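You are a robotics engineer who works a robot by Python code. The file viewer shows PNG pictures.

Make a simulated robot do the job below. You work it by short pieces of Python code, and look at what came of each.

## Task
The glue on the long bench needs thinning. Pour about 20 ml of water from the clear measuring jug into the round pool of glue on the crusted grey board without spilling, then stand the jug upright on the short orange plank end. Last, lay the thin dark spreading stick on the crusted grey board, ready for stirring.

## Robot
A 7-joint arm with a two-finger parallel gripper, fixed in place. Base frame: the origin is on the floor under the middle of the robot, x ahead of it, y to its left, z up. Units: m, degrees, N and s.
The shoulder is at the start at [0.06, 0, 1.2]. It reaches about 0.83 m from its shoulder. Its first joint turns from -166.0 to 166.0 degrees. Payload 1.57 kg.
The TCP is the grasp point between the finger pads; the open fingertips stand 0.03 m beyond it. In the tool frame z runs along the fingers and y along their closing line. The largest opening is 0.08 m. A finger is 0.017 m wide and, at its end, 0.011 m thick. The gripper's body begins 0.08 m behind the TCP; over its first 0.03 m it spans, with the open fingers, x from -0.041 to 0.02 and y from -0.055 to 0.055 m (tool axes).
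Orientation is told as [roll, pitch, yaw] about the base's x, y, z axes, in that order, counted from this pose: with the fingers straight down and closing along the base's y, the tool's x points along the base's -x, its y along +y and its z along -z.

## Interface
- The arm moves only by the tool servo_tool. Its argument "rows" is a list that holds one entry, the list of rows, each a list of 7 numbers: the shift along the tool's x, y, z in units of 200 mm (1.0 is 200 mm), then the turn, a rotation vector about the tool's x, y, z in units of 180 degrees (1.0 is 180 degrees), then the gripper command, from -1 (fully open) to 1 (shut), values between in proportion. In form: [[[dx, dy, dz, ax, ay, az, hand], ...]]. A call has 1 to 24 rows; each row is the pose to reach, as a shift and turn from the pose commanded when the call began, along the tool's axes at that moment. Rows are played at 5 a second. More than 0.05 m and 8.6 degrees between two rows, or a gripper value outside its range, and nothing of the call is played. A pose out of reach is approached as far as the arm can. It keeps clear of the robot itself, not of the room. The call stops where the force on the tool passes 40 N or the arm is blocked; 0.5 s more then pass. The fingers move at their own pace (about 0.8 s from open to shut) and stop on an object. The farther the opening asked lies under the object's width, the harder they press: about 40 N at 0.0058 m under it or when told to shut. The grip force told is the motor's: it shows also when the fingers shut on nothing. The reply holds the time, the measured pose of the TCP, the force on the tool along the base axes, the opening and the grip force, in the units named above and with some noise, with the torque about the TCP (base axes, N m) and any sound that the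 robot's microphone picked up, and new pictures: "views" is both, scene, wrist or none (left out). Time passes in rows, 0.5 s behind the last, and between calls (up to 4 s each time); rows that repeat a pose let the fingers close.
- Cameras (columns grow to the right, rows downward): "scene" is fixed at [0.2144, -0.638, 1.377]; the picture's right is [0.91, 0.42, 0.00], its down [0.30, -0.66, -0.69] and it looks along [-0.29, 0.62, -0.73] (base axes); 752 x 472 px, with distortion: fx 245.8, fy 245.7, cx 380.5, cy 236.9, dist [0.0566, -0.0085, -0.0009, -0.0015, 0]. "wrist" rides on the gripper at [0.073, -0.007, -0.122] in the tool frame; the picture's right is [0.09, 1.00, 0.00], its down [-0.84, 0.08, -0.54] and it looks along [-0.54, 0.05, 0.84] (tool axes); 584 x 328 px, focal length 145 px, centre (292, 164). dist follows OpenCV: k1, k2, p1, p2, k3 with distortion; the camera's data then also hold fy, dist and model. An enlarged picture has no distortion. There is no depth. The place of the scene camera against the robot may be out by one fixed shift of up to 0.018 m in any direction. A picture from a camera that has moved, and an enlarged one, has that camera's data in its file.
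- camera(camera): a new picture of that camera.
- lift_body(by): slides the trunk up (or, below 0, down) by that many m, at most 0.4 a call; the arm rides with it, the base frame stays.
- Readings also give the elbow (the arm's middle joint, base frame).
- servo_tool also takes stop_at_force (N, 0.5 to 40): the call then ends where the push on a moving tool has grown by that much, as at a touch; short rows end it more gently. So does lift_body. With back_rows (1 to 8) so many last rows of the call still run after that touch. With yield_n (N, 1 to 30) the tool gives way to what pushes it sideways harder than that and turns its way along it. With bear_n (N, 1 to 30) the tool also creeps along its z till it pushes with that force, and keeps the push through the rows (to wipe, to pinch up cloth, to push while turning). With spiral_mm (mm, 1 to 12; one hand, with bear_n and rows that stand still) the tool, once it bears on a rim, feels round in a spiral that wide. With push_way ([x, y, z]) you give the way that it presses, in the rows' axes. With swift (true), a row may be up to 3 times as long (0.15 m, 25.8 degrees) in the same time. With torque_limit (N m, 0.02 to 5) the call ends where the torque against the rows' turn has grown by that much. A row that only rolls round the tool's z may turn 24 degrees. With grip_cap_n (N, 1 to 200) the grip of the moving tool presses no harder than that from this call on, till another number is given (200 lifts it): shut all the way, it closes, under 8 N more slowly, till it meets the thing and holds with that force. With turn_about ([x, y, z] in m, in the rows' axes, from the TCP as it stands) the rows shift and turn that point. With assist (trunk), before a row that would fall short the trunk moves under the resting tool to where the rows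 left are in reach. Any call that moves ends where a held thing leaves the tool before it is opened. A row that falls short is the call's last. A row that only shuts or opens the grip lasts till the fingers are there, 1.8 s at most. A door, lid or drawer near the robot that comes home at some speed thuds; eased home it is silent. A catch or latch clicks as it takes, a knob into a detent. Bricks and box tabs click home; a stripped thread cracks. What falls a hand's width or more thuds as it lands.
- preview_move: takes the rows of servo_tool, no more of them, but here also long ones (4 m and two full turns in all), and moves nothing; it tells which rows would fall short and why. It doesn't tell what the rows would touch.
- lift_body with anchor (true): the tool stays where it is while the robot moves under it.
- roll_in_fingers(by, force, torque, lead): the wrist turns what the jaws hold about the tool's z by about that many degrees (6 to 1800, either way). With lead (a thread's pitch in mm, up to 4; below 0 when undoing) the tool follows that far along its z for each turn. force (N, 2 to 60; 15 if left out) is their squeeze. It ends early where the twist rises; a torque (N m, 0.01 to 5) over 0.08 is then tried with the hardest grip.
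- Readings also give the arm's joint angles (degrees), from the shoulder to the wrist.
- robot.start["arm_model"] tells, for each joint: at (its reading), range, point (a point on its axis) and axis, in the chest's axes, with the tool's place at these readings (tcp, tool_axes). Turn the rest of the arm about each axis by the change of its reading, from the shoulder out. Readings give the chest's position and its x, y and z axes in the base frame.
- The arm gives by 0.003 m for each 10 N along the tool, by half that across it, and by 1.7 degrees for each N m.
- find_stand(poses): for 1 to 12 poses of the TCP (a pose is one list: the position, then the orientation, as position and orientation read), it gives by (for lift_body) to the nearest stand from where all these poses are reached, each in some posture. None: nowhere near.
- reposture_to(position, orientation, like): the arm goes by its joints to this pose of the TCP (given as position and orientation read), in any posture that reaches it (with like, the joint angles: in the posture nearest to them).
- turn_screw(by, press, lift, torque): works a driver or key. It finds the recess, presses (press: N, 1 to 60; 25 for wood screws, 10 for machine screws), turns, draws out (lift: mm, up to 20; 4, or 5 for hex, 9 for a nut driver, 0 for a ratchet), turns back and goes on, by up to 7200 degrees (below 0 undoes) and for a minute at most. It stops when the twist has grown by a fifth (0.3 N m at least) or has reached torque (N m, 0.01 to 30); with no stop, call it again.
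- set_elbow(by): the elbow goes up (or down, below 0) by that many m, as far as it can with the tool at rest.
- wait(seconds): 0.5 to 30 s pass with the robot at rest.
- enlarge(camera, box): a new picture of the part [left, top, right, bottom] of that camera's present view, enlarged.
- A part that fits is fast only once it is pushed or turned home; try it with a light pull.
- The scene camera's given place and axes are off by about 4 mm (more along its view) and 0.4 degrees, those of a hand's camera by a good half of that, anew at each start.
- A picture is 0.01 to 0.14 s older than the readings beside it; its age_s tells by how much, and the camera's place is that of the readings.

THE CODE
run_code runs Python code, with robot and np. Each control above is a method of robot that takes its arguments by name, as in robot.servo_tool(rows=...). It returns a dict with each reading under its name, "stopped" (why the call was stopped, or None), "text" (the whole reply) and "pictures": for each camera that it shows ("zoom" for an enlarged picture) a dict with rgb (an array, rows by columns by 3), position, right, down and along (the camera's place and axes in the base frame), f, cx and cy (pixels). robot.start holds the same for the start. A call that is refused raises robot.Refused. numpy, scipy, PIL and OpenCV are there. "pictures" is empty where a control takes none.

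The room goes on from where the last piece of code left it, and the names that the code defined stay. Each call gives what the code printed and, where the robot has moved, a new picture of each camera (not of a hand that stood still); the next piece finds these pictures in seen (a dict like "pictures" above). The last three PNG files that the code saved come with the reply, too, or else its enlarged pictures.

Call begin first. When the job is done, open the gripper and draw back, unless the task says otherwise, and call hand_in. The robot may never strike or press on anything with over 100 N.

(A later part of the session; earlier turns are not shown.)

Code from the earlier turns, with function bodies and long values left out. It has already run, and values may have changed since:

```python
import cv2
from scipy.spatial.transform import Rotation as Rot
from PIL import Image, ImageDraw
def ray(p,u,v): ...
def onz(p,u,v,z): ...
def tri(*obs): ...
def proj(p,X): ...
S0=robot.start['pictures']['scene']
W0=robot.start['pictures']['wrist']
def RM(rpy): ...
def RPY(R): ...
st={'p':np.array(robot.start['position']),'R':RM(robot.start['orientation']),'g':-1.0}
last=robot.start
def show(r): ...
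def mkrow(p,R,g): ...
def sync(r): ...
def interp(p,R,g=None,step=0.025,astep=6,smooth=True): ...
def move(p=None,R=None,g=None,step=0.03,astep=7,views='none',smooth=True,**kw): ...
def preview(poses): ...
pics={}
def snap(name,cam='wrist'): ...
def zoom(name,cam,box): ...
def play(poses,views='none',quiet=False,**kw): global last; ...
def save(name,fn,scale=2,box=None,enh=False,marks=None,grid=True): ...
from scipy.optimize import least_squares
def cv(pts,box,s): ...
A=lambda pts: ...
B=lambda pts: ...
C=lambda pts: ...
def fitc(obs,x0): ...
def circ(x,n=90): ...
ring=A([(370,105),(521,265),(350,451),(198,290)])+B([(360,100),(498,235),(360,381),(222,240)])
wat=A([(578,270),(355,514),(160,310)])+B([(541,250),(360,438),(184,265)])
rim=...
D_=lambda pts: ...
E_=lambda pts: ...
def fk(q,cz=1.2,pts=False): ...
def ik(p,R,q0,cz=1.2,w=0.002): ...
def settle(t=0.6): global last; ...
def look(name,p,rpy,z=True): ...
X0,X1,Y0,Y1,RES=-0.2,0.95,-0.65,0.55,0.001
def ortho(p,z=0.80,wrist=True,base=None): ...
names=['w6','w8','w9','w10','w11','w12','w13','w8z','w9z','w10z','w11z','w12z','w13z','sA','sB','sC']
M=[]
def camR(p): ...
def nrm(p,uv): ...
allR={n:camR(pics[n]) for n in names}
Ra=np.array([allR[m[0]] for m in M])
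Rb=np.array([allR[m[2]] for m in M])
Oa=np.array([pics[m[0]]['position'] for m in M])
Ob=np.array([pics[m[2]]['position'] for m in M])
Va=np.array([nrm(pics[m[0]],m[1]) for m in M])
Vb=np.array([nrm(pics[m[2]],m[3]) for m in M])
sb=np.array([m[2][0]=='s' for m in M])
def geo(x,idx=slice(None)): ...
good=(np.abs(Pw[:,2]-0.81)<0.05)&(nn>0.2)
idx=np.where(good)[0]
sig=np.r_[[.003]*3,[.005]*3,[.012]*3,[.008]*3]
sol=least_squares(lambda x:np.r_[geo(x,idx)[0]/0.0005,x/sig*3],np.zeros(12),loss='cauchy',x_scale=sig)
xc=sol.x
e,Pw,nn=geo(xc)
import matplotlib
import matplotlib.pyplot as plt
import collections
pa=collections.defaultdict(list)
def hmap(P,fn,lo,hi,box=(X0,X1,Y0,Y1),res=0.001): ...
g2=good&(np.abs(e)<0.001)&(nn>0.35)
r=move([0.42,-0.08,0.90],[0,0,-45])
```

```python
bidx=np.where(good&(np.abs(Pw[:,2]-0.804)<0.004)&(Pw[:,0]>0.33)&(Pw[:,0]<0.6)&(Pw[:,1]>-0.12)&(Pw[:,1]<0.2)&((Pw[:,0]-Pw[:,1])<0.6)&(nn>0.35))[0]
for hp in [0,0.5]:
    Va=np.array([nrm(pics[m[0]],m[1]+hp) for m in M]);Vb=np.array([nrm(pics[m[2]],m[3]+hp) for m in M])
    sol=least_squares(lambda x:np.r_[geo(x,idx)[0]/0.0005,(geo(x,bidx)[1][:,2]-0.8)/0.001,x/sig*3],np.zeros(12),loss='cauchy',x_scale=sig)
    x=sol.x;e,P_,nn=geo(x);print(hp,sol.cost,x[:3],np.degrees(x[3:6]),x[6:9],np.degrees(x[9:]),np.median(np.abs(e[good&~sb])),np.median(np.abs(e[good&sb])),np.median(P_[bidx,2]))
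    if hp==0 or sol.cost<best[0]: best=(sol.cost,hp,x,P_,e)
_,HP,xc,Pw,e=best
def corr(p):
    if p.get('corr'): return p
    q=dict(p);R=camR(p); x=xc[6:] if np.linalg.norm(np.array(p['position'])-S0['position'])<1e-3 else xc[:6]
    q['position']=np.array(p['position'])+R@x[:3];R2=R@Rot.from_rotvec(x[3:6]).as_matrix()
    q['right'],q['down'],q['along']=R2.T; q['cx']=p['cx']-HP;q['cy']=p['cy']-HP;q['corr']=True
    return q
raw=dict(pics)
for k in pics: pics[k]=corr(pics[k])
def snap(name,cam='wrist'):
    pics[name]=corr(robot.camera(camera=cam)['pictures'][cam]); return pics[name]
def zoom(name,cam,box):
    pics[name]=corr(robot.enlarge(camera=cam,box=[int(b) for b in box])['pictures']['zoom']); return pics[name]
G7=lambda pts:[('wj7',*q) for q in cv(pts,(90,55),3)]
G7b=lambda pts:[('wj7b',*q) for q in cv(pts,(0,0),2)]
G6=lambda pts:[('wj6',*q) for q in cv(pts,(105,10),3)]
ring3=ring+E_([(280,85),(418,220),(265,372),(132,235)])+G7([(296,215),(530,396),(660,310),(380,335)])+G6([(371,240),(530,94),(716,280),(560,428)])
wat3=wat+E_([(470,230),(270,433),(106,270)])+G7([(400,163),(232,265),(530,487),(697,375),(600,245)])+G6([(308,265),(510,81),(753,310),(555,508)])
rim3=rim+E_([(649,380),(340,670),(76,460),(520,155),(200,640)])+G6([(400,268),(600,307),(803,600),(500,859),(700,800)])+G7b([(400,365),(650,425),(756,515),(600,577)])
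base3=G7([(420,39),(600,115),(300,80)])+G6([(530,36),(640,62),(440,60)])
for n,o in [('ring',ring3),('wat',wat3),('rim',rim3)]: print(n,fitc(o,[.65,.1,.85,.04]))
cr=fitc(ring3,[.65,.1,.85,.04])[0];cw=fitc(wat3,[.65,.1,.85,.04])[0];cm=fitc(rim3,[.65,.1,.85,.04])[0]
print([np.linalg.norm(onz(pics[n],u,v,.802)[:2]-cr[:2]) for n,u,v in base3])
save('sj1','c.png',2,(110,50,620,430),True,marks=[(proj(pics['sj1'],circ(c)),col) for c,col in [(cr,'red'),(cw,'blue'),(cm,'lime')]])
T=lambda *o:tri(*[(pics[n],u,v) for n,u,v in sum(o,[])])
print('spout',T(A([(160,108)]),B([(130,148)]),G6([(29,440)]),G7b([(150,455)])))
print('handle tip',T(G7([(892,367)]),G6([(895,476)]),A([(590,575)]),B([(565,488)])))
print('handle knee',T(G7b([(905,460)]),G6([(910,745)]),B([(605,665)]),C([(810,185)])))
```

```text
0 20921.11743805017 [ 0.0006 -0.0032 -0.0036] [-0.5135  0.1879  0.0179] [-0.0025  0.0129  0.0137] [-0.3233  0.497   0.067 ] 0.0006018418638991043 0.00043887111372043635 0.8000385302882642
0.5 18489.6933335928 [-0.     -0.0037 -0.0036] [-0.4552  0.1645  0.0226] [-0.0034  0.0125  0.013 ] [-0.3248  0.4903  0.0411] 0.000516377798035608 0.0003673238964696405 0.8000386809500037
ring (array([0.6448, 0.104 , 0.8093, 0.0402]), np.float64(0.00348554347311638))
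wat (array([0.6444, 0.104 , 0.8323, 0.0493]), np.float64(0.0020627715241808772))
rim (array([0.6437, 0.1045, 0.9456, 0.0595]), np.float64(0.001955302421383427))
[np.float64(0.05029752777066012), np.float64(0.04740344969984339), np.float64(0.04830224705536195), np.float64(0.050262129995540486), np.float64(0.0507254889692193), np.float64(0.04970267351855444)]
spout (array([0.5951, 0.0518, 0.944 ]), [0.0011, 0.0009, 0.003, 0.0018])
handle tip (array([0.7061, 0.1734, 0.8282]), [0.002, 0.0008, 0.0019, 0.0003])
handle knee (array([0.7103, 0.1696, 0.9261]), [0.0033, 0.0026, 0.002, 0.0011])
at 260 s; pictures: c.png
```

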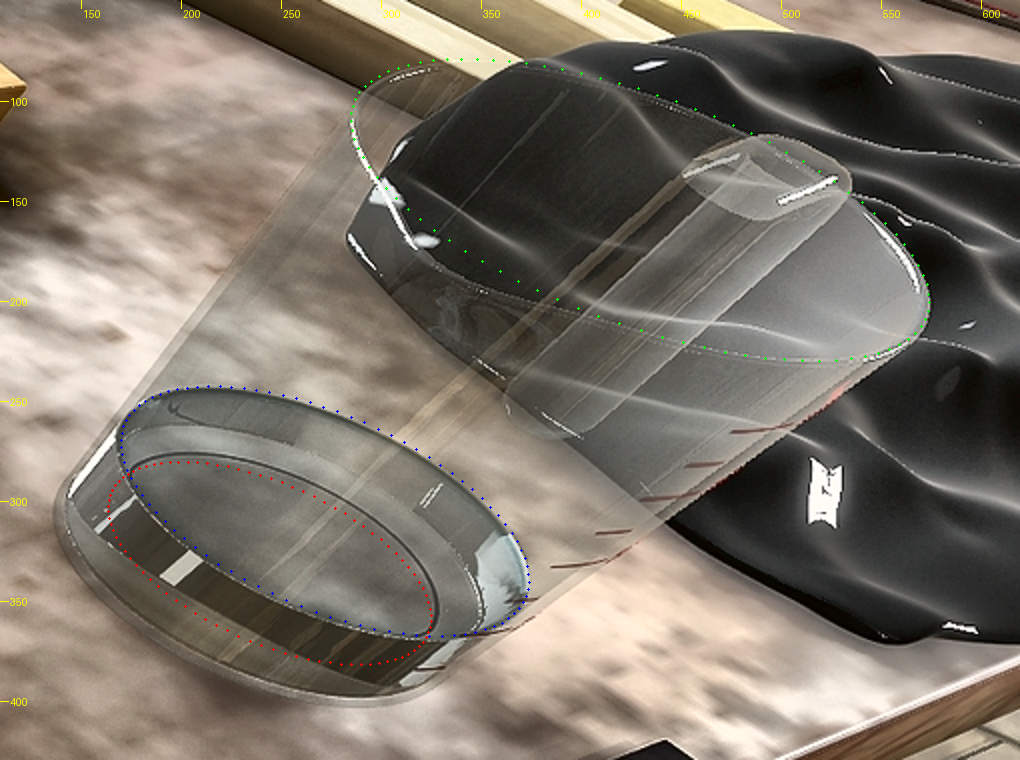

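```python
Z=lambda n,pts:[(n,*q) for q in cv(pts,(0,0),1.5)]
pool=Z('w13z',[(349,360),(440,281),(539,372),(450,449),(380,420),(500,305)])+Z('w12z',[(293,345),(365,267),(459,375),(390,458),(430,298)])+Z('w11z',[(214,100),(416,160),(345,284),(255,235)])
cp,er=fitc(pool,[.215,-.285,.815,.06]);print('pool',cp,er)
ok=good&(np.abs(e)<0.001)&(nn>0.35)
rr=np.linalg.norm(Pw[:,:2]-cp[:2],axis=1)
print([(round(a,2),round(np.median(Pw[ok&(rr>a)&(rr<a+.01),2]),4)) for a in np.arange(0.01,0.14,0.01)])
W0=corr(W0);W1=pics['w1'];W2=pics['w2'];S0c=corr(S0)
for uv in [(479,188),(572,176),(595,195),(494,208)]: print('plank scene',onz(S0c,*uv,0.835))
for uv in [(520,11),(494,156),(451,172),(451,49)]: print('plank w0',onz(W0,*uv,0.835))
JC=np.array([0.644,0.104,0.80]);JYAW=-133.2
def jugR(yaw,tilt=0): return Rot.from_euler('z',yaw,degrees=True).as_matrix()@Rot.from_euler('y',tilt,degrees=True).as_matrix()
def grip(a,zg=0.088,dl=0.0):
    a=np.radians(a);z=np.array([0,np.cos(a),-np.sin(a)]);x=np.array([0,np.sin(a),np.cos(a)])
    return np.array([-0.0935,0,zg])+dl*z,np.stack([x,np.cross(z,x),z],1)
LIP=np.array([0.0715,0,0.1456])
def tool_from(jo,jR,G): return jo+jR@G[0],jR@G[1]
def tool_lip(lip,jR,G): return tool_from(lip-jR@LIP,jR,G)
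for a in [25,35]:
  G=grip(a)
  for cz in [1.1,1.15]:
    print('a',a,'cz',cz)
    q=np.array([-55,80,75,45,-100,-80,-115.])
    seq=[('grasp',tool_from(JC,jugR(JYAW),G)),('lift',tool_from(JC+[0,0,.08],jugR(JYAW),G)),('mid',tool_from(np.array([.48,-.1,.88]),jugR(-170),G)),
      ('pool0',tool_lip(np.array([.23,-.29,1.0]),jugR(160),G)),('pool35',tool_lip(np.array([.23,-.29,.95]),jugR(160,35),G)),('pool75',tool_lip(np.array([.23,-.29,.86]),jugR(160,75),G)),
      ('plank',tool_from(np.array([.41,.24,.836]),jugR(-150),G))]
    for n,(p,R) in seq:
        q,er=ik(p,R,q,cz);print(' ',n,q.round(0),round(er,3),fk(q,cz,True)[2][[3,5]].round(2).tolist())
```

```text
pool [ 0.2174 -0.2894  0.8101  0.0602] 0.0060634718730931125
[(np.float64(0.01), np.float64(0.808)), (np.float64(0.02), np.float64(0.808)), (np.float64(0.03), np.float64(0.8079)), (np.float64(0.04), np.float64(0.8081)), (np.float64(0.05), np.float64(0.8093)), (np.float64(0.06), np.float64(0.8159)), (np.float64(0.07), np.float64(0.8167)), (np.float64(0.08), np.float64(0.8159)), (np.float64(0.09), np.float64(0.8136)), (np.float64(0.1), np.float64(0.8062)), (np.float64(0.11), np.float64(0.8051)), (np.float64(0.12), np.float64(0.8048)), (np.float64(0.13), np.float64(0.8049))]
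plank scene [0.2343 0.1681 0.835 ]
plank scene [0.5279 0.3779 0.835 ]
plank scene [0.5889 0.2808 0.835 ]
plank scene [0.2962 0.0768 0.835 ]
plank w0 [0.2355 0.1709 0.835 ]
plank w0 [0.5201 0.3858 0.835 ]
plank w0 [0.5874 0.2996 0.835 ]
plank w0 [0.2982 0.0841 0.835 ]
a 25 cz 1.1
  grasp [ -42.   72.   56.   23. -117.  -66.  -96.] 0.004 [[0.29, 0.17, 1.02], [0.56, 0.31, 0.98]]
  lift [ -47.   77.   58.   36. -115.  -67. -110.] 0.001 [[0.28, 0.2, 1.05], [0.56, 0.31, 1.06]]
  mid [ -51.   67.   68.   82. -117.  -70. -120.] 0.001 [[0.26, 0.2, 0.99], [0.54, 0.12, 1.06]]
  pool0 [ -28.   63.   78.  101. -112.  -59. -129.] 0.0 [[0.31, 0.1, 0.97], [0.45, -0.15, 1.04]]
  pool35 [ -33.   62.   75.  115.  -96.  -49. -116.] 0.0 [[0.3, 0.12, 0.97], [0.41, -0.14, 1.08]]
  pool75 [-52.  52.  93. 137. -73. -32. -93.] 0.001 [[0.23, 0.17, 0.91], [0.31, -0.1, 1.03]]
  plank [ -75.   69.   61.   47. -121.  -97.  -93.] 0.003 [[0.16, 0.27, 1.01], [0.39, 0.46, 1.02]]
a 25 cz 1.15
  grasp [ -37.   71.   55.   12. -120.  -66.  -87.] 0.725 [[0.31, 0.15, 1.07], [0.55, 0.31, 0.99]]
  lift [ -45.   73.   58.   30. -117.  -66. -102.] 0.002 [[0.29, 0.19, 1.08], [0.56, 0.31, 1.06]]
  mid [ -52.   62.   71.   80. -116.  -69. -115.] 0.001 [[0.25, 0.19, 1.02], [0.54, 0.12, 1.06]]
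  pool0 [ -29.   57.   81.   98. -109.  -59. -123.] 0.0 [[0.3, 0.1, 0.99], [0.45, -0.15, 1.04]]
  pool35 [ -36.   56.   81.  113.  -94.  -48. -109.] 0.0 [[0.28, 0.12, 0.99], [0.41, -0.14, 1.08]]
  pool75 [-57.  50. 103. 134. -76. -27. -80.] 0.001 [[0.21, 0.17, 0.95], [0.31, -0.1, 1.03]]
  plank [ -74.   69.   69.   41. -125.  -94.  -84.] 0.004 [[0.16, 0.27, 1.05], [0.39, 0.46, 1.02]]
a 35 cz 1.1
  grasp [ -41.   76.   62.   24. -112.  -67. -104.] 0.003 [[0.3, 0.17, 1.04], [0.57, 0.3, 1.02]]
  lift [ -44.   82.   63.   31. -111.  -70. -115.] 0.001 [[0.29, 0.19, 1.07], [0.57, 0.3, 1.1]]
  mid [ -50.   73.   71.   83. -114.  -72. -126.] 0.001 [[0.27, 0.2, 1.02], [0.54, 0.1, 1.1]]
  pool0 [ -26.   70.   79.  102. -108.  -61. -137.] 0.0 [[0.33, 0.1, 1.01], [0.45, -0.17, 1.07]]
  pool35 [ -32.   70.   77.  120.  -85.  -49. -133.] 0.001 [[0.32, 0.13, 1.0], [0.38, -0.15, 1.1]]
  pool75 [ -51.   51.   95.  144.  -43.  -38. -119.] 0.001 [[0.23, 0.16, 0.91], [0.27, -0.11, 1.04]]
  plank [ -74.   68.   53.   54. -105. -100.  -99.] 0.003 [[0.16, 0.27, 1.0], [0.4, 0.45, 1.05]]
a 35 cz 1.15
  grasp [ -35.   74.   61.   12. -114.  -66.  -95.] 0.464 [[0.31, 0.15, 1.08], [0.57, 0.3, 1.02]]
  lift [ -43.   78.   63.   29. -112.  -68. -109.] 0.002 [[0.3, 0.18, 1.1], [0.57, 0.3, 1.1]]
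  mid [ -51.   69.   74.   82. -112.  -69. -122.] 0.001 [[0.26, 0.2, 1.05], [0.54, 0.1, 1.1]]
  pool0 [ -27.   65.   83.  100. -104.  -60. -132.] 0.0 [[0.32, 0.1, 1.03], [0.45, -0.17, 1.07]]
  pool35 [ -35.   63.   83.  119.  -80.  -47. -128.] 0.001 [[0.3, 0.13, 1.02], [0.38, -0.15, 1.1]]
  pool75 [ -58.   48.  107.  140.  -41.  -31. -111.] 0.001 [[0.2, 0.17, 0.94], [0.27, -0.11, 1.04]]
  plank [ -75.   66.   60.   50. -108.  -95.  -93.] 0.004 [[0.16, 0.26, 1.04], [0.4, 0.45, 1.05]]
at 260 s; pictures: none, as the robot has not moved
```

```python
r=move([0.42,-0.06,1.03],[0,0,-45])
r=move([0.55,0.25,1.04],[0,-40,-43])
r=robot.lift_body(by=1.10-r['chest position'][2],anchor=True);show(r);sync(r)
Rz=lambda d:Rot.from_euler('z',d,degrees=True).as_matrix()
r=move(R=st['R']@Rz(-90),astep=8)
r=move(R=st['R']@Rz(-90),astep=8)
```

```text
t 261.3 pos [0.4199, -0.0597, 1.0303] ori [0.2, 0.2, -45.0] F [-0.9, -1.1, 0.2] T [-0.02, 0.02, -0.01] gap 0.0799 gf 0.1 stopped None
   q [-48.6, 92.7, 84.8, 116.4, -94.6, -93.7, -23.0] elbow [0.283, 0.2034, 1.2339] chest [0.0003, 0.0002, 1.2174]
   >> joints allow a turn about the tool's z of: [190.0, -150.0]
t 265.3 pos [0.5525, 0.25, 1.0421] ori [0.1, -39.8, -43.1] F [-0.6, 1.0, -0.3] T [0.04, 0.03, 0.02] gap 0.0799 gf 0.1 stopped None
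   q [-75.4, 75.8, 69.6, 71.9, -100.4, -78.7, 50.9] elbow [0.1613, 0.2778, 1.1503] chest [-0.0001, -0.0008, 1.2135]
   >> joints allow a turn about the tool's z of: [120.0, -230.0]
t 267.6 pos [0.5522, 0.2498, 1.0423] ori [0.2, -39.8, -43.1] F [-0.8, 0.4, -0.7] T [-0.01, 0.0, 0.01] gap 0.0799 gf 0.0 stopped None
   q [-72.7, 87.5, 63.9, 67.6, -107.0, -86.0, 46.2] elbow [0.1742, 0.2809, 1.104] chest [0.0, 0.0002, 1.1034]
t 271.4 pos [0.5522, 0.2501, 1.0418] ori [-40.0, -0.1, 47.1] F [0.4, -0.3, 0.0] T [-0.02, -0.03, -0.01] gap 0.0799 gf 0.1 stopped None
   q [-74.4, 90.1, 69.5, 68.2, -112.1, -82.0, -42.6] elbow [0.1688, 0.28, 1.1158] chest [0.0001, -0.0003, 1.1078]
   >> joints allow a turn about the tool's z of: [210.0, -140.0]
t 275.2 pos [0.5522, 0.2489, 1.0412] ori [0.1, 40.0, 137.0] F [0.1, -1.1, 0.2] T [0.02, 0.01, -0.01] gap 0.0799 gf 0.0 stopped None
   q [-76.0, 95.2, 77.6, 68.3, -120.7, -77.1, -129.9] elbow [0.1606, 0.2829, 1.1444] chest [0.0, 0.0008, 1.1095]
   >> joints allow a turn about the tool's z of: [300.0, -50.0]
at 275 s; pictures: scene, wrist
```

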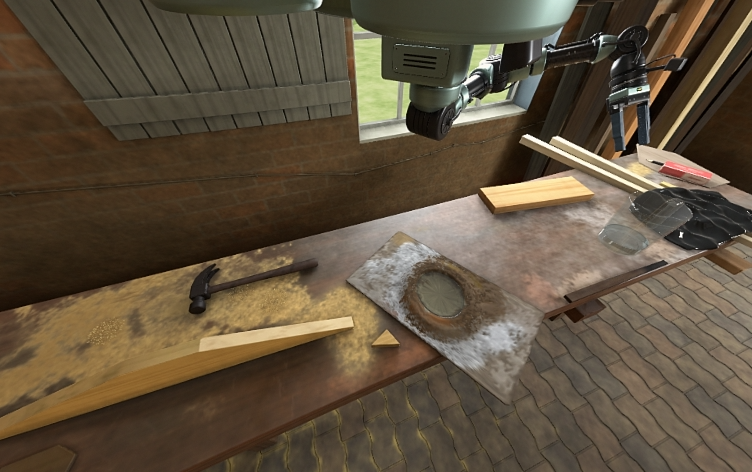

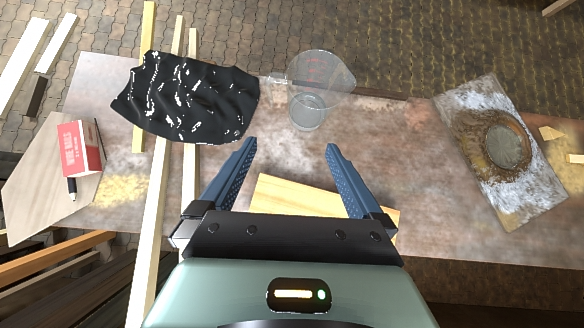

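```python
G=grip(28,0.086)
pg,Rg=tool_from(JC,jugR(JYAW),G);print(pg,RPY(Rg))
ppre=pg-0.085*Rg[:,2]
preview([(ppre+[0,0,0.05],Rg,0.3),(ppre,Rg,0.3),(pg,Rg,0.3),(pg+[0,0,0.08],Rg,0.3)])
r=move(ppre+[0,0,0.05],Rg,g=0.3)
r=move(ppre,Rg,step=0.015);settle()
snap('w15');zoom('w15z','wrist',[230,50,400,170])
```

```text
[0.708  0.1722 0.886 ] [  0.   62.  136.8]
every row is in reach
t 276.9 pos [0.6528, 0.2234, 0.9751] ori [0.6, 61.9, 137.3] F [-0.4, 0.5, 0.2] T [-0.01, -0.01, 0.03] gap 0.0285 gf 0.2 stopped None
   q [-60.1, 79.6, 71.5, 45.3, -126.0, -67.6, -110.0] elbow [0.2346, 0.242, 1.0621] chest [-0.0, 0.0005, 1.1073]
   >> joints allow a turn about the tool's z of: [280.0, -70.0]
t 278.6 pos [0.653, 0.2224, 0.9239] ori [0.6, 61.8, 137.2] F [-0.1, -0.7, -0.2] T [0.0, 0.03, -0.03] gap 0.0285 gf 0.2 stopped None
   q [-59.0, 74.6, 71.0, 42.8, -124.2, -66.5, -105.2] elbow [0.2375, 0.2366, 1.0403] chest [0.0001, 0.0004, 1.1073]
   >> joints allow a turn about the tool's z of: [280.0, -70.0]
at 279 s; pictures: scene, wrist, 104_zoom.png
```

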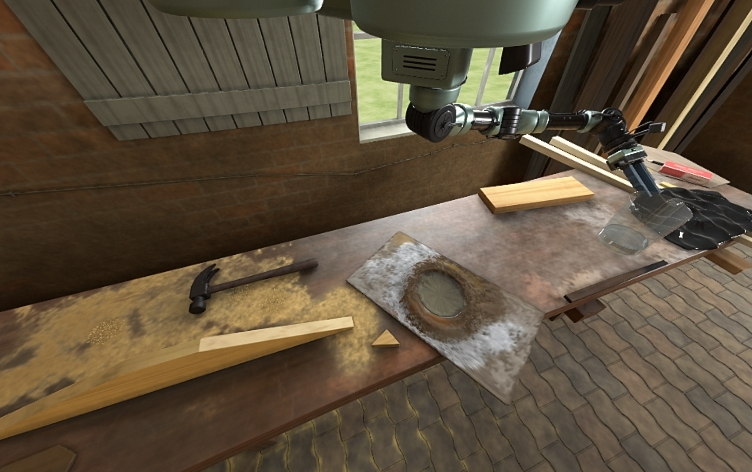

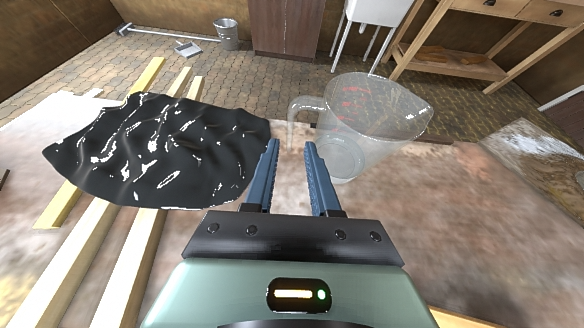

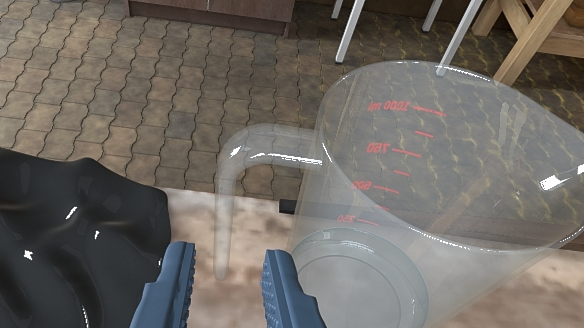

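```python
zoom('w15j','wrist',[275,60,445,195]);zoom('w15w','wrist',[300,120,400,190]);zoom('sj2','scene',[590,175,710,270])
jR=jugR(JYAW)
hb=[JC+jR@[-0.0935,0,z] for z in np.arange(0.028,0.13,0.005)]
def fing(p,R,gap): return [p+R@[x,sg*gap/2,z] for sg in (-1,1) for x in (-.0085,.0085) for z in np.arange(-0.05,0.031,0.005)]
pc,Rc=np.array(last['position']),RM(last['orientation'])
mk=lambda n:[(proj(pics[n],hb),'red'),(proj(pics[n],circ(cm)),'lime'),(proj(pics[n],circ(cw)),'blue'),(proj(pics[n],fing(pc,Rc,0.0285)),'yellow'),(proj(pics[n],[JC+jR@LIP]),'red')]
save('w15z','a.png',2,enh=True,marks=mk('w15z'));save('w15j','b.png',2,enh=True,marks=mk('w15j'));save('w15w','c.png',2,enh=True)
```

```text
at 279 s; pictures: a.png, b.png, c.png
```

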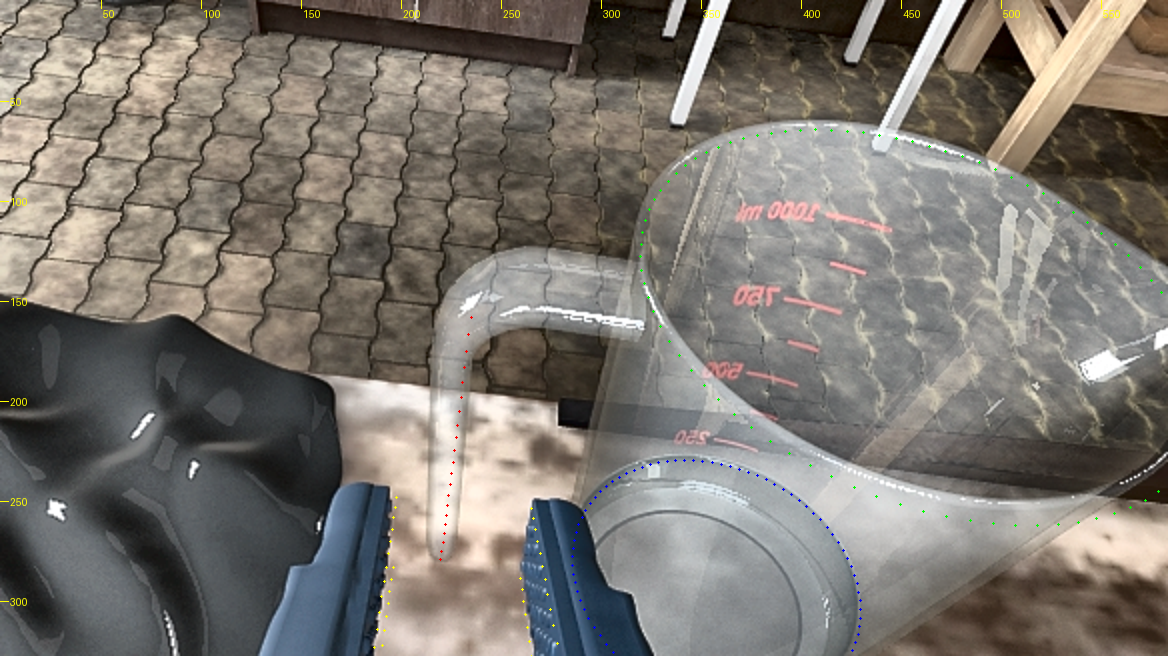

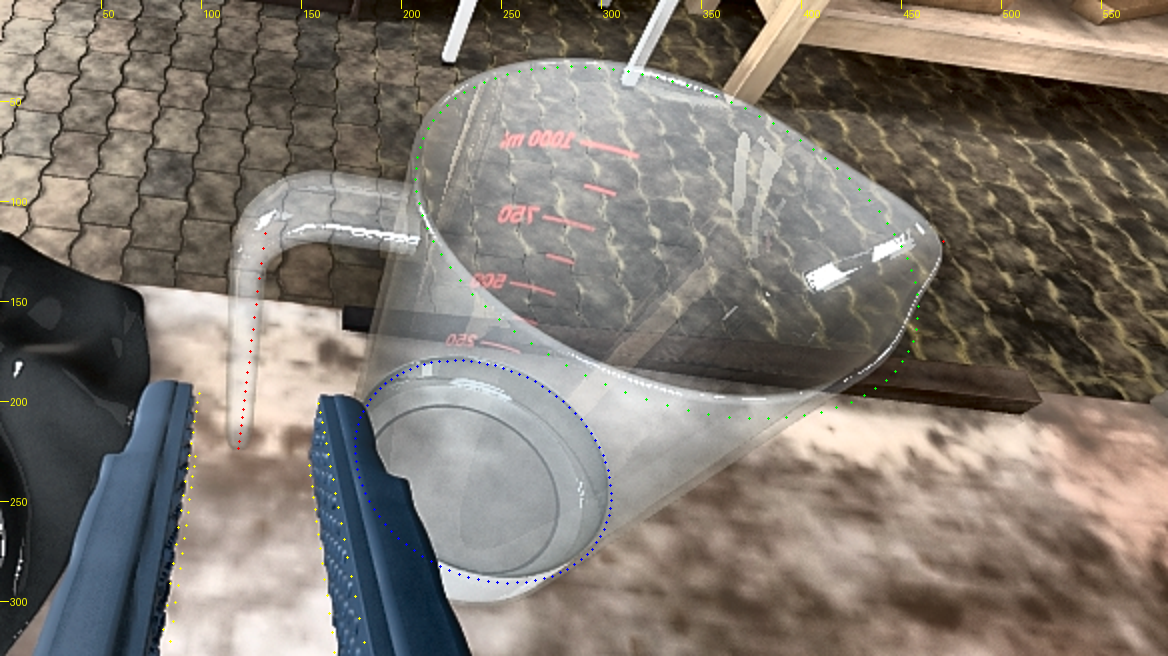

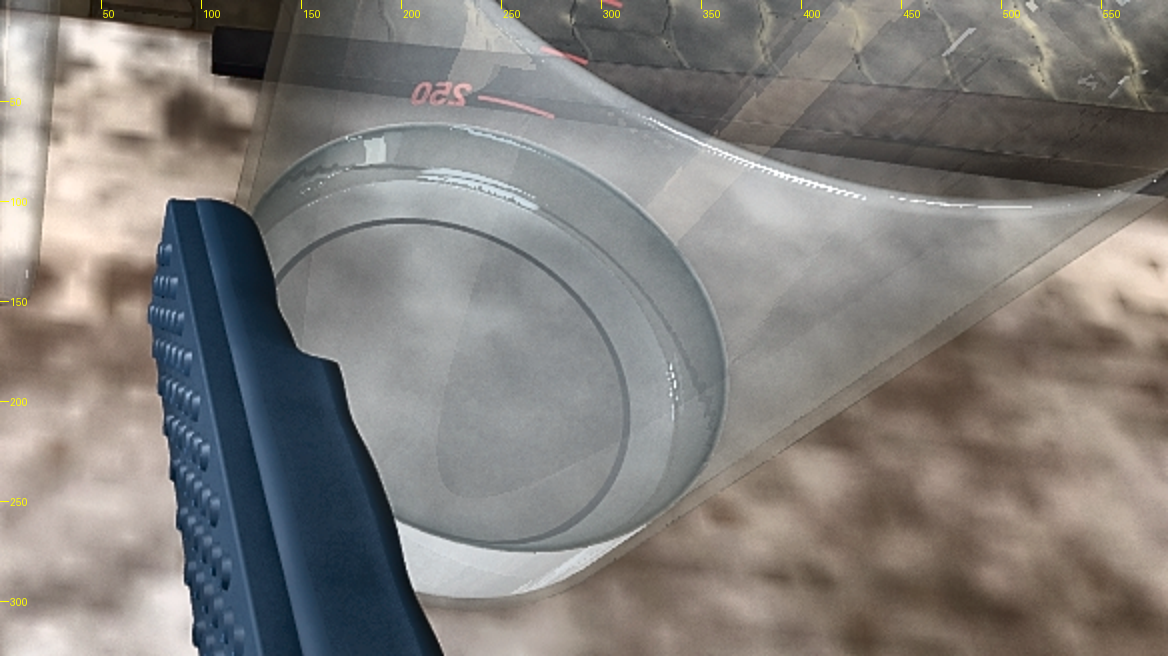

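```python
def grip(a,zg=0.088,rh=0.095):
    a=np.radians(a);z=np.array([0,np.cos(a),-np.sin(a)]);x=np.array([0,np.sin(a),np.cos(a)])
    return np.array([-rh,0,zg]),np.stack([x,np.cross(z,x),z],1)
G=grip(28,0.088)
pg,Rg=tool_from(JC,jugR(JYAW),G)
r=move(pg-0.045*Rg[:,2],Rg,step=0.008,stop_at_force=3)
if not r['stopped']:
    snap('w16')
    r=move(pg,Rg,step=0.005,stop_at_force=3)
settle();zoom('w17z','wrist',[220,60,370,200]);zoom('s17','scene',[610,160,710,250])
```

```text
t 281.4 pos [0.6809, 0.1992, 0.9086] ori [0.5, 61.8, 137.1] F [0.4, 0.0, -0.4] T [0.01, -0.04, -0.02] gap 0.0285 gf 0.1 stopped None
   q [-51.9, 74.2, 69.6, 35.4, -123.9, -65.2, -102.6] elbow [0.262, 0.2131, 1.0358] chest [0.0001, 0.0004, 1.1073]
   >> joints allow a turn about the tool's z of: [270.0, -70.0]
t 284.5 pos [0.7097, 0.1724, 0.8872] ori [0.6, 61.9, 137.3] F [0.4, 0.7, -0.4] T [0.03, -0.02, 0.01] gap 0.0285 gf 0.1 stopped None
   q [-37.0, 76.9, 68.7, 11.8, -129.6, -67.7, -92.4] elbow [0.3114, 0.1536, 1.0499] chest [0.0001, 0.0003, 1.1068]
   >> joints allow a turn about the tool's z of: [260.0, -80.0]
at 285 s; pictures: scene, wrist, 113_zoom.png, 114_zoom.png
```

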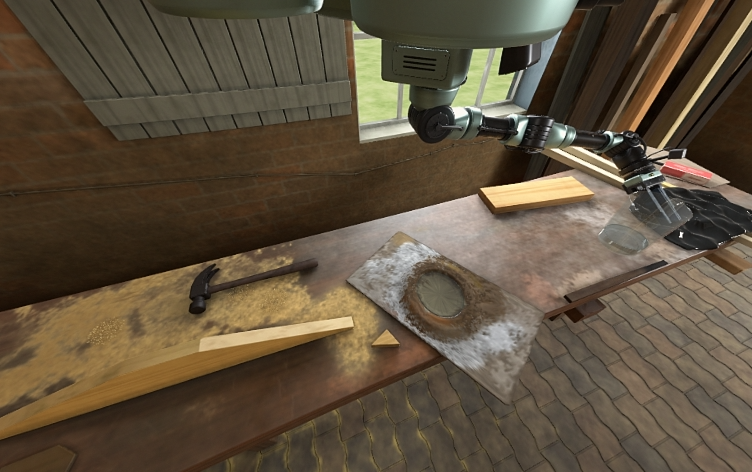

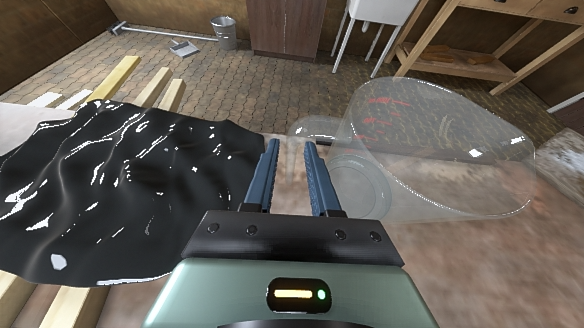

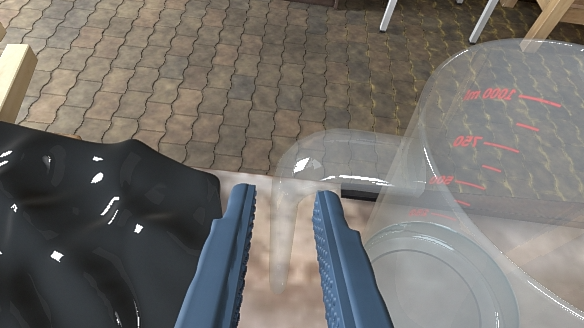

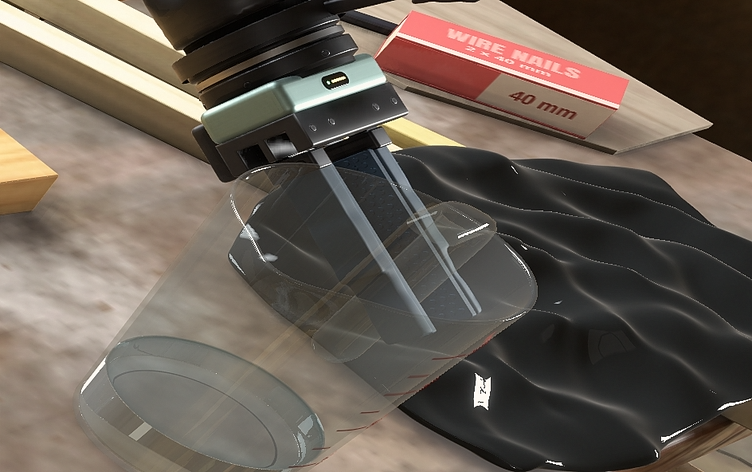

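```python
r=play([(st['p'],st['R'],g) for g in [0.45,0.55,0.65,0.72,0.8,0.88,1,1,1]])
settle(1);show(last)
snap('g0');zoom('g0z','wrist',[280,55,560,235]);zoom('g0w','wrist',[305,140,415,230])
```

```text
t 287.6 pos [0.7083, 0.1719, 0.8878] ori [1.7, 62.0, 138.3] F [1.8, 1.9, 3.2] T [-0.23, 0.25, 0.04] gap 0.0099 gf 30.6 stopped None
   q [-37.2, 76.9, 68.5, 12.0, -129.6, -68.0, -92.8] elbow [0.3121, 0.1562, 1.0491] chest [-0.0, 0.0005, 1.1069]
   >> mean force: [0.71, 0.73, 1.22]
   >> joints allow a turn about the tool's z of: [260.0, -80.0]
t 288.6 pos [0.7083, 0.1719, 0.8878] ori [1.7, 62.0, 138.3] F [1.1, 2.5, 3.2] T [-0.21, 0.29, -0.01] gap 0.0099 gf 30.5 stopped None
   q [-37.2, 76.9, 68.5, 12.0, -129.6, -68.0, -92.8] elbow [0.3121, 0.1562, 1.0491] chest [-0.0, 0.0005, 1.1069]
   >> mean force: [1.82, 1.65, 2.94]
at 289 s; pictures: scene, wrist, 119_zoom.png, 120_zoom.png
```

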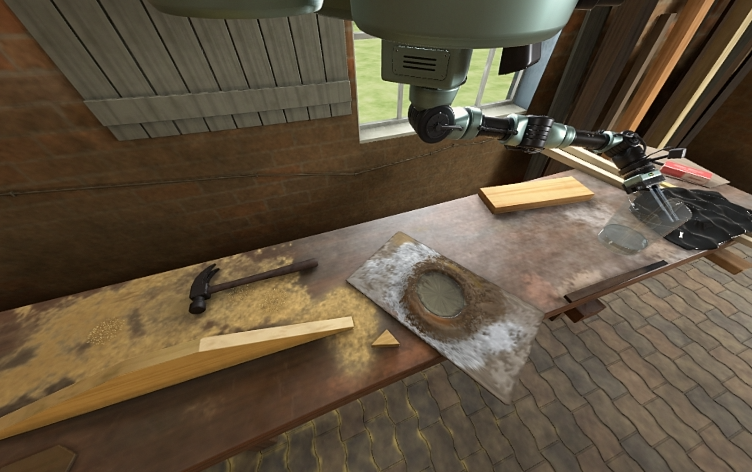

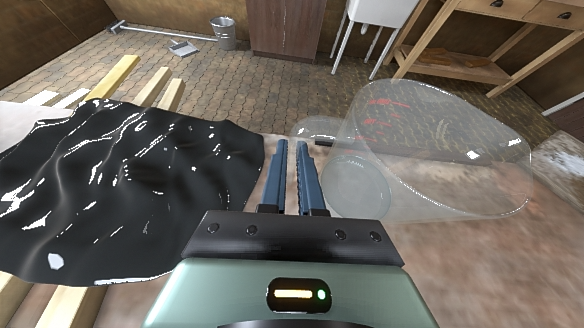

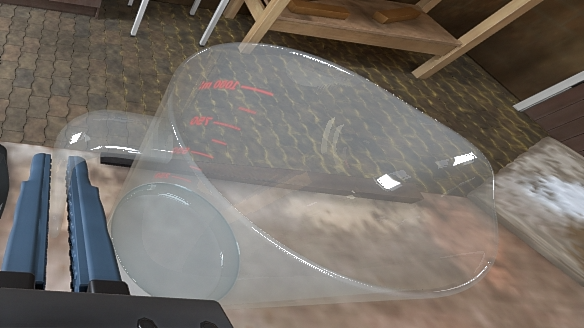

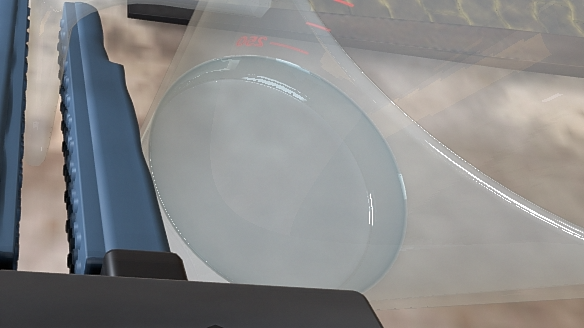

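```python
r=move(pg+[-0.004,0,0.04],Rg,step=0.004)
r=robot.wait(seconds=3);show(r);last=r
snap('g1');zoom('g1z','wrist',[280,55,560,235]);zoom('s18','scene',[590,155,720,270])
```

```text
t 291.9 pos [0.7049, 0.1744, 0.9253] ori [0.3, 62.1, 137.1] F [-0.2, -0.1, -4.0] T [0.27, -0.21, 0.02] gap 0.0095 gf 29.9 stopped None
   q [-46.5, 75.8, 66.8, 31.8, -121.8, -64.2, -104.6] elbow [0.2813, 0.1911, 1.0449] chest [-0.0005, 0.0002, 1.1099]
   >> joints allow a turn about the tool's z of: [280.0, -70.0]
t 294.9 pos [0.7049, 0.1745, 0.9252] ori [0.3, 62.1, 137.1] F [0.5, -0.4, -3.5] T [0.25, -0.24, -0.01] gap 0.0096 gf 29.7 stopped None
   q [-46.5, 75.8, 66.7, 31.8, -121.8, -64.2, -104.5] elbow [0.2813, 0.1911, 1.0449] chest [-0.0005, 0.0002, 1.1099]
   >> mean force: [-0.08, 0.13, -3.46]
at 295 s; pictures: scene, wrist, 125_zoom.png, 126_zoom.png
```

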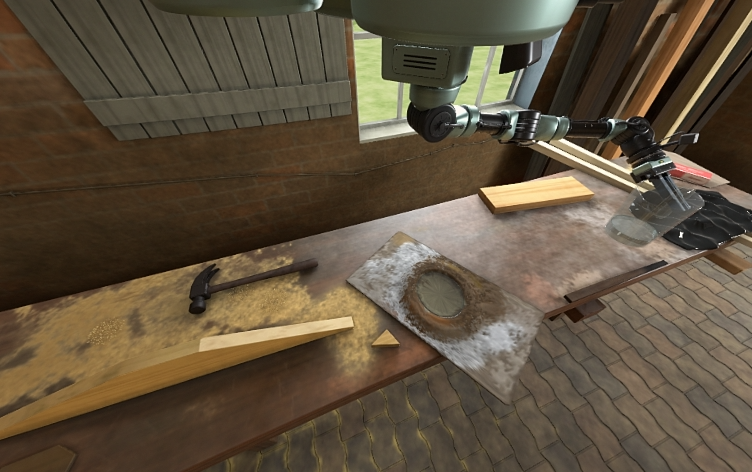

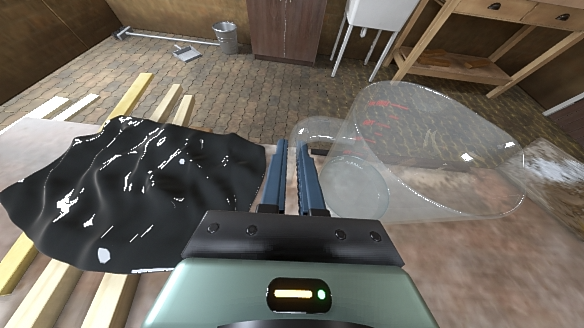

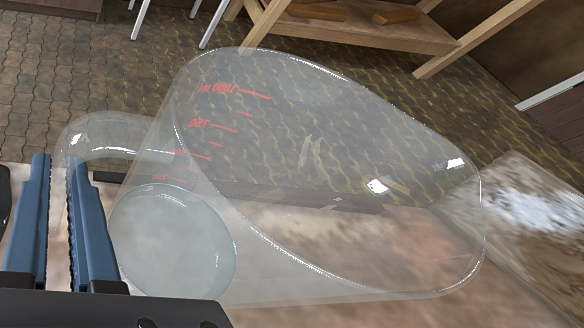

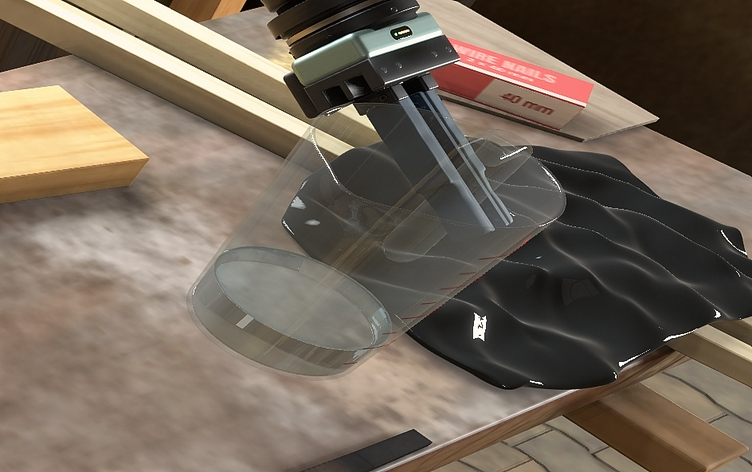

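```python
r=move(pg+[-0.03,0.0,0.07],Rg,step=0.008);settle(1.5)
zoom('g2z','wrist',[280,55,560,235])
def weigh(n=2,T=30):
    global last
    w=[]
    for i in range(n):
        last=robot.wait(seconds=T);w.append(last['mean force'])
    w=np.array(w);print('weights',w[:,2],'mean',w.mean(0));return -w[:,2]
W_0=weigh(4)
zoom('g3z','wrist',[280,55,560,235]);zoom('s19','scene',[585,140,715,255]);show(last);last3=last
a=pics['g2z']['rgb'].astype(float);b=pics['g3z']['rgb'].astype(float)
Image.fromarray(np.clip(128+(a-b)*3,0,255).astype(np.uint8)).save('a.png')
save('g3z','b.png',2,enh=True);save('s19','c.png',2,(100,50,652,430),enh=True)
```

```text
t 296.9 pos [0.6794, 0.1725, 0.9582] ori [0.4, 62.0, 137.1] F [0.4, 0.5, -4.0] T [0.24, -0.21, -0.02] gap 0.0096 gf 30.7 stopped None
   q [-57.5, 77.5, 73.2, 51.1, -123.5, -60.1, -114.5] elbow [0.2401, 0.2328, 1.0479] chest [0.0013, 0.0008, 1.1061]
   >> joints allow a turn about the tool's z of: [290.0, -60.0]
weights [-3.53 -3.5  -3.59 -3.52] mean [-0.005  0.    -3.535]
t 418.4 pos [0.6794, 0.1726, 0.9578] ori [0.3, 62.1, 137.1] F [-0.2, 0.2, -4.1] T [0.23, -0.21, -0.02] gap 0.0096 gf 29.8 stopped None
   q [-57.5, 77.4, 73.2, 51.0, -123.5, -60.1, -114.5] elbow [0.2455, 0.2343, 1.0484] chest [0.0013, 0.0008, 1.1061]
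   >> mean force: [-0.01, 0.03, -3.52]
at 418 s; pictures: scene, wrist, a.png, b.png, c.png
```

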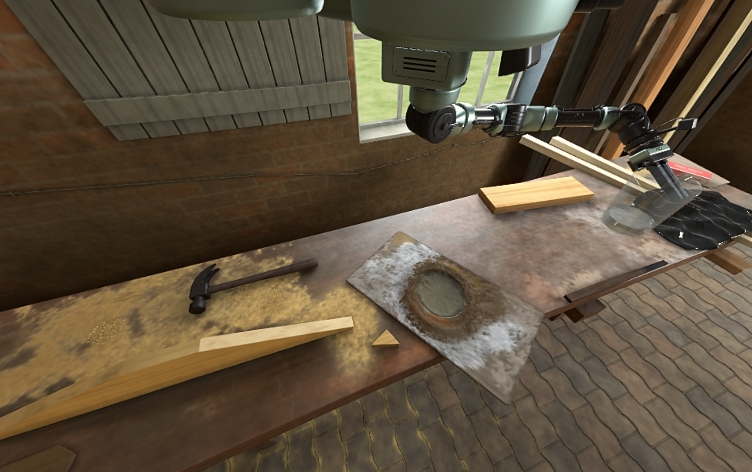

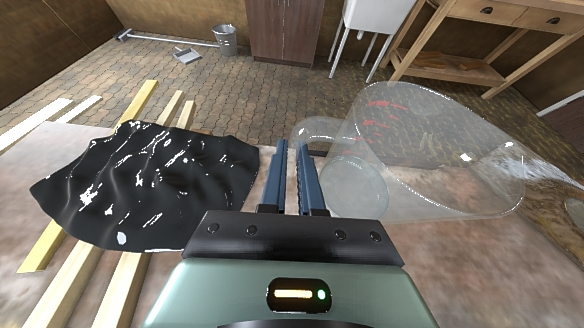

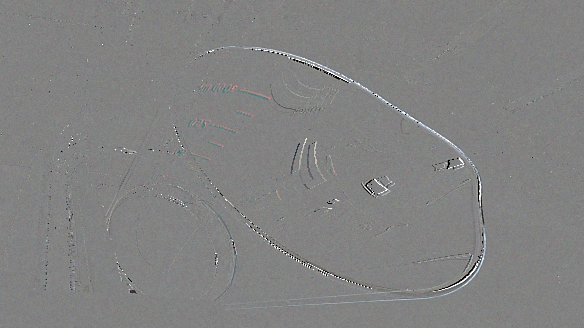

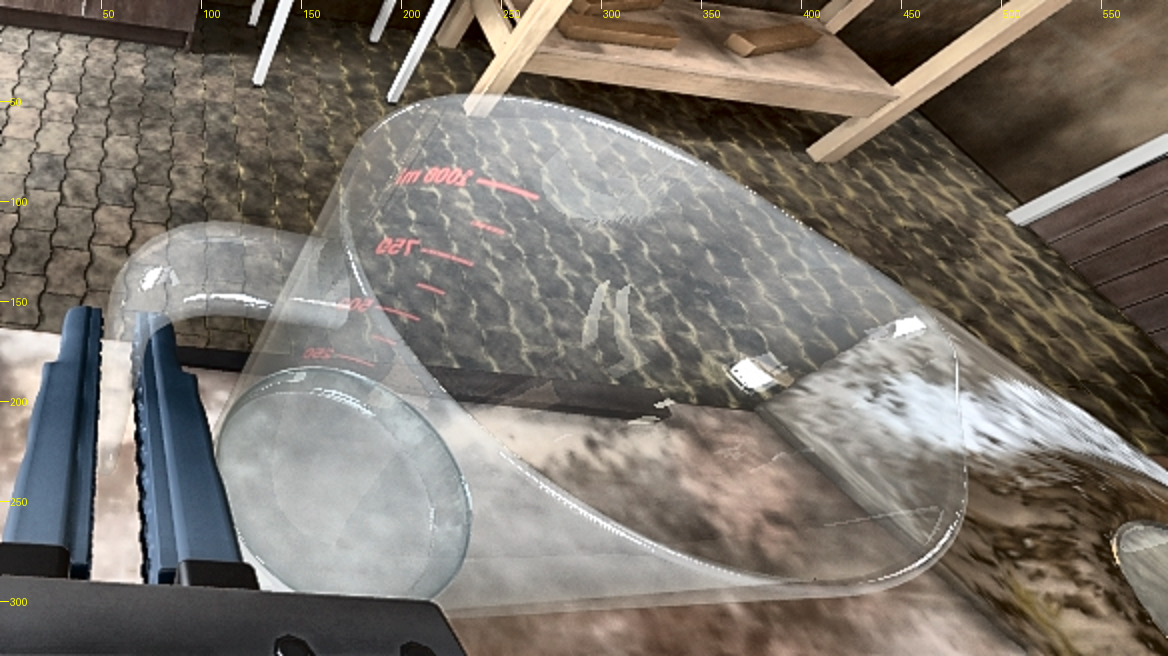

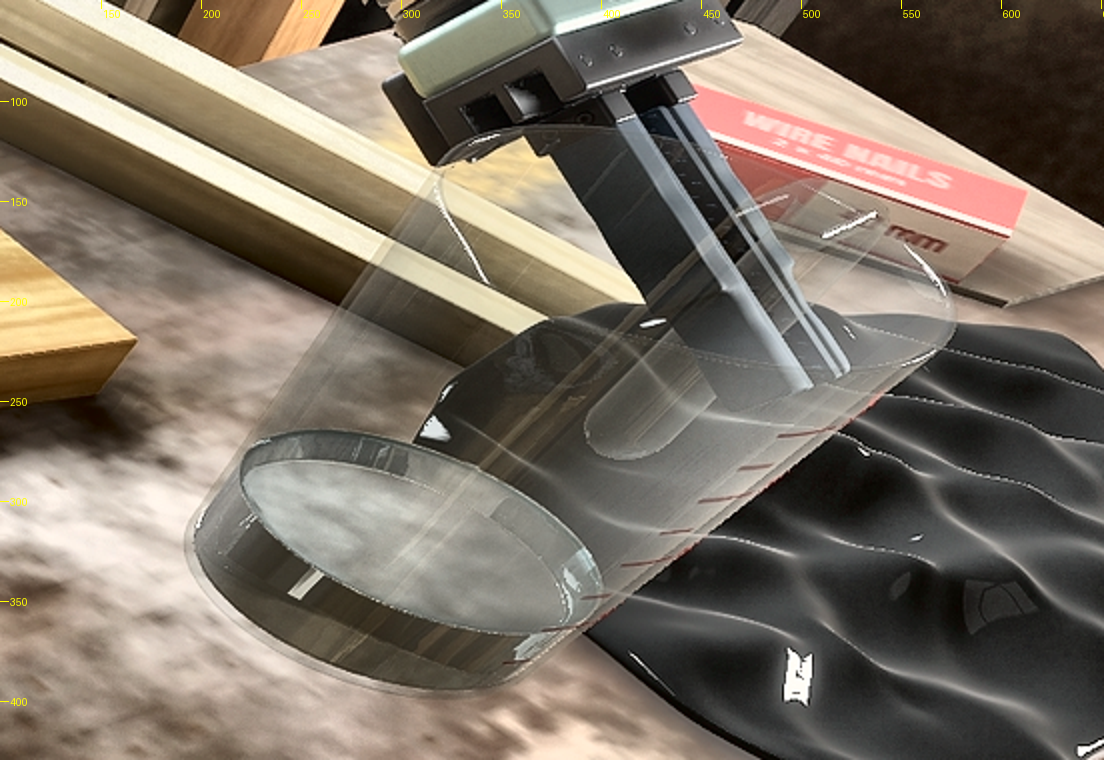

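```python
J15=lambda pts:[('w15j',*q) for q in cv(pts,(0,0),2)]
rimS=rim3+A([(160,108),(135,155),(200,80),(120,250),(300,73)])+B([(130,148),(105,190),(180,123),(97,280),(300,118)])+G6([(29,440),(60,378),(150,340),(80,545),(130,640)])+J15([(560,59),(700,88),(800,142),(900,200),(942,250),(915,310),(860,380),(750,399),(600,365),(500,302),(430,235),(414,170),(450,92)])
def rimr(phi,R,dl,sg): return R+dl*np.exp(-(phi/sg)**2)
def f(x):
    o=[]
    for n,u,v in rimS:
        p=onz(pics[n],u,v,x[2])[:2]-x[:2];ph=(np.arctan2(p[1],p[0])-x[6]+np.pi)%(2*np.pi)-np.pi
        o.append(np.linalg.norm(p)-rimr(ph,*x[3:6]))
    return np.array(o)/0.001
s_=least_squares(f,[.644,.104,.946,.059,.012,.35,np.radians(-133)],loss='soft_l1');xs=s_.x;print(xs,np.degrees(xs[5:]),np.abs(s_.fun).mean())
JC=np.array([xs[0],xs[1],0.8]);JH=xs[2]-0.8;JYAW=np.degrees(xs[6]);RB=0.0495
def cone_hit(p,u,v,jo,jR,far=True,off=0):
    o,d=ray(p,u,v);o=jR.T@(o-jo);d=jR.T@d;k=(xs[3]-RB)/JH;r0=RB+off
    a=d[0]**2+d[1]**2-(k*d[2])**2;b=2*(o[0]*d[0]+o[1]*d[1]-(r0+k*o[2])*k*d[2]);c=o[0]**2+o[1]**2-(r0+k*o[2])**2
    t=(-b+(1 if far else -1)*np.sqrt(b*b-4*a*c))/(2*a);return o+t*d
m15=[(580,141),(638,156),(584,185),(616,194),(542,217),(595,229),(546,256),(574,262),(510,283),(556,294),(480,342),(520,353)]
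MK=np.array([cone_hit(pics[n],u,v,JC,jugR(JYAW)) for n,u,v in J15(m15)]);print(MK)
ph=np.linspace(-np.pi,np.pi,720,endpoint=False)
RIM=np.stack([rimr(ph,*xs[3:6])*np.cos(ph),rimr(ph,*xs[3:6])*np.sin(ph),JH+0*ph],1)
BASE=np.stack([RB*np.cos(ph),RB*np.sin(ph),0.002+0*ph],1)
LIP=np.array([xs[3]+xs[4]-0.001,0,JH])
def curve_d(p,C,uv):
    q=proj(p,C);i=np.argmin(np.linalg.norm(q-uv,axis=1));t=q[(i+1)%len(q)]-q[i-1];t/=np.linalg.norm(t);w=np.array(uv)-q[i];return t[0]*w[1]-t[1]*w[0]
def fitpose(jo,jR,marks=(),rims=(),bases=(),ws=1.0):
    def P(x): return jo+x[:3],Rot.from_rotvec(x[3:]).as_matrix()@jR
    def f(x):
        o,R=P(x);e=[]
        for i,(n,u,v) in marks: e+=list(proj(pics[n],o+R@MK[i])[0]-[u,v])
        for n,u,v in rims: e.append(curve_d(pics[n],o+RIM@R.T,(u,v))*(ws if n[0]=='s' else 1))
        for n,u,v in bases: e.append(curve_d(pics[n],o+BASE@R.T,(u,v))*(ws if n[0]=='s' else 1))
        return np.array(e)
    s=least_squares(f,np.zeros(6),loss='soft_l1',x_scale=[.001]*3+[.01]*3,diff_step=None);print('res px',np.abs(s.fun).mean().round(2),np.abs(s.fun).max().round(2));return P(s.x)
N2=lambda n,pts,box=(0,0),s=2:[(n,*q) for q in cv(pts,box,s)]
mg=N2('g3z',[(477,180),(539,197),(471,223),(504,232),(421,250),(474,264),(417,285),(445,293),(370,306),(419,318),(335,356),(375,366)])
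rg=N2('g3z',[(470,95),(600,118),(700,164),(800,222),(900,290),(948,330),(961,400),(968,490),(940,555),(850,585),(700,567),(600,518),(500,448),(400,345),(350,265),(341,200),(370,130)])
rs=N2('s19',[(955,320),(860,369),(750,362),(560,125),(440,175)],(100,50));bs=N2('s19',[(186,545),(230,610),(320,665),(440,693),(510,682)],(100,50))
def toolpose(r): return np.array(r['position']),RM(r['orientation'])
def ypr(R): return Rot.from_matrix(R).as_euler('ZYX',degrees=True)
for kw in [dict(marks=list(enumerate(mg)),rims=rg),dict(marks=list(enumerate(mg)),rims=rg+rs,bases=bs)]:
    jo,jR=fitpose(JC+[-.03,0,.06],jugR(JYAW,4),**kw);print(jo,ypr(jR))
tp,tR=toolpose(last3)
G=(jR.T@(tp-jo),jR.T@tR);print('G',G[0])
# volume model
g_=np.mgrid[-.075:.075:.001,-.06:.06:.001,0.0035:JH:.001].reshape(3,-1).T
rin=RB-0.002+(xs[3]-RB)*g_[:,2]/JH
VOX=g_[np.hypot(g_[:,0],g_[:,1])<rin]
print('V at marks',[(VOX[:,2]<z).sum()/1000 for z in MK[::2,2]],'water',(VOX[:,2]<cw[2]-.8).sum()/1000)
for th in range(62,82,2):
    up=jugR(0,th)[2]
    print(th,[(VOX@up<np.array(L)@up).sum()/1000 for L in [(xs[3]-.002,0,JH),LIP,(0.0555,0,JH-0.03)]])
```

```text
[ 0.6441  0.1044  0.9458  0.0593  0.0128  0.3191 -2.3498] [  18.283  -134.6355] 1.0412335309247138
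[[0.0001 0.0579 0.1251]
 [0.018  0.055  0.1245]
 [0.0079 0.0565 0.1119]
 [0.018  0.0541 0.1118]
 [0.     0.0561 0.0988]
 [0.0178 0.0533 0.0988]
 [0.0078 0.0546 0.0846]
 [0.0172 0.0525 0.0853]
 [0.0003 0.0543 0.0712]
 [0.0173 0.0514 0.0711]
 [0.0001 0.0523 0.0414]
 [0.0166 0.0495 0.0406]]
res px 0.86 3.56
[0.6174 0.1047 0.8663] [-135.388     2.4382   -1.3056]
res px 1.4 10.48
[0.6173 0.105  0.8664] [-135.3035    2.4794   -1.293 ]
G [-0.0956 -0.0063  0.0873]
V at marks [np.float64(1030.678), np.float64(905.017), np.float64(783.3), np.float64(656.526), np.float64(534.16), np.float64(286.414)] water 215.885
62 [np.float64(347.521), np.float64(201.512), np.float64(197.979)]
64 [np.float64(305.489), np.float64(164.873), np.float64(172.705)]
66 [np.float64(265.231), np.float64(131.09), np.float64(149.183)]
68 [np.float64(226.812), np.float64(100.605), np.float64(126.762)]
70 [np.float64(190.877), np.float64(73.476), np.float64(106.048)]
72 [np.float64(156.586), np.float64(49.723), np.float64(86.626)]
74 [np.float64(124.922), np.float64(30.146), np.float64(68.36)]
76 [np.float64(95.148), np.float64(14.612), np.float64(52.588)]
78 [np.float64(68.974), np.float64(4.621), np.float64(37.245)]
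80 [np.float64(45.392), np.float64(0.207), np.float64(24.219)]
at 418 s; pictures: none, as the robot has not moved
```

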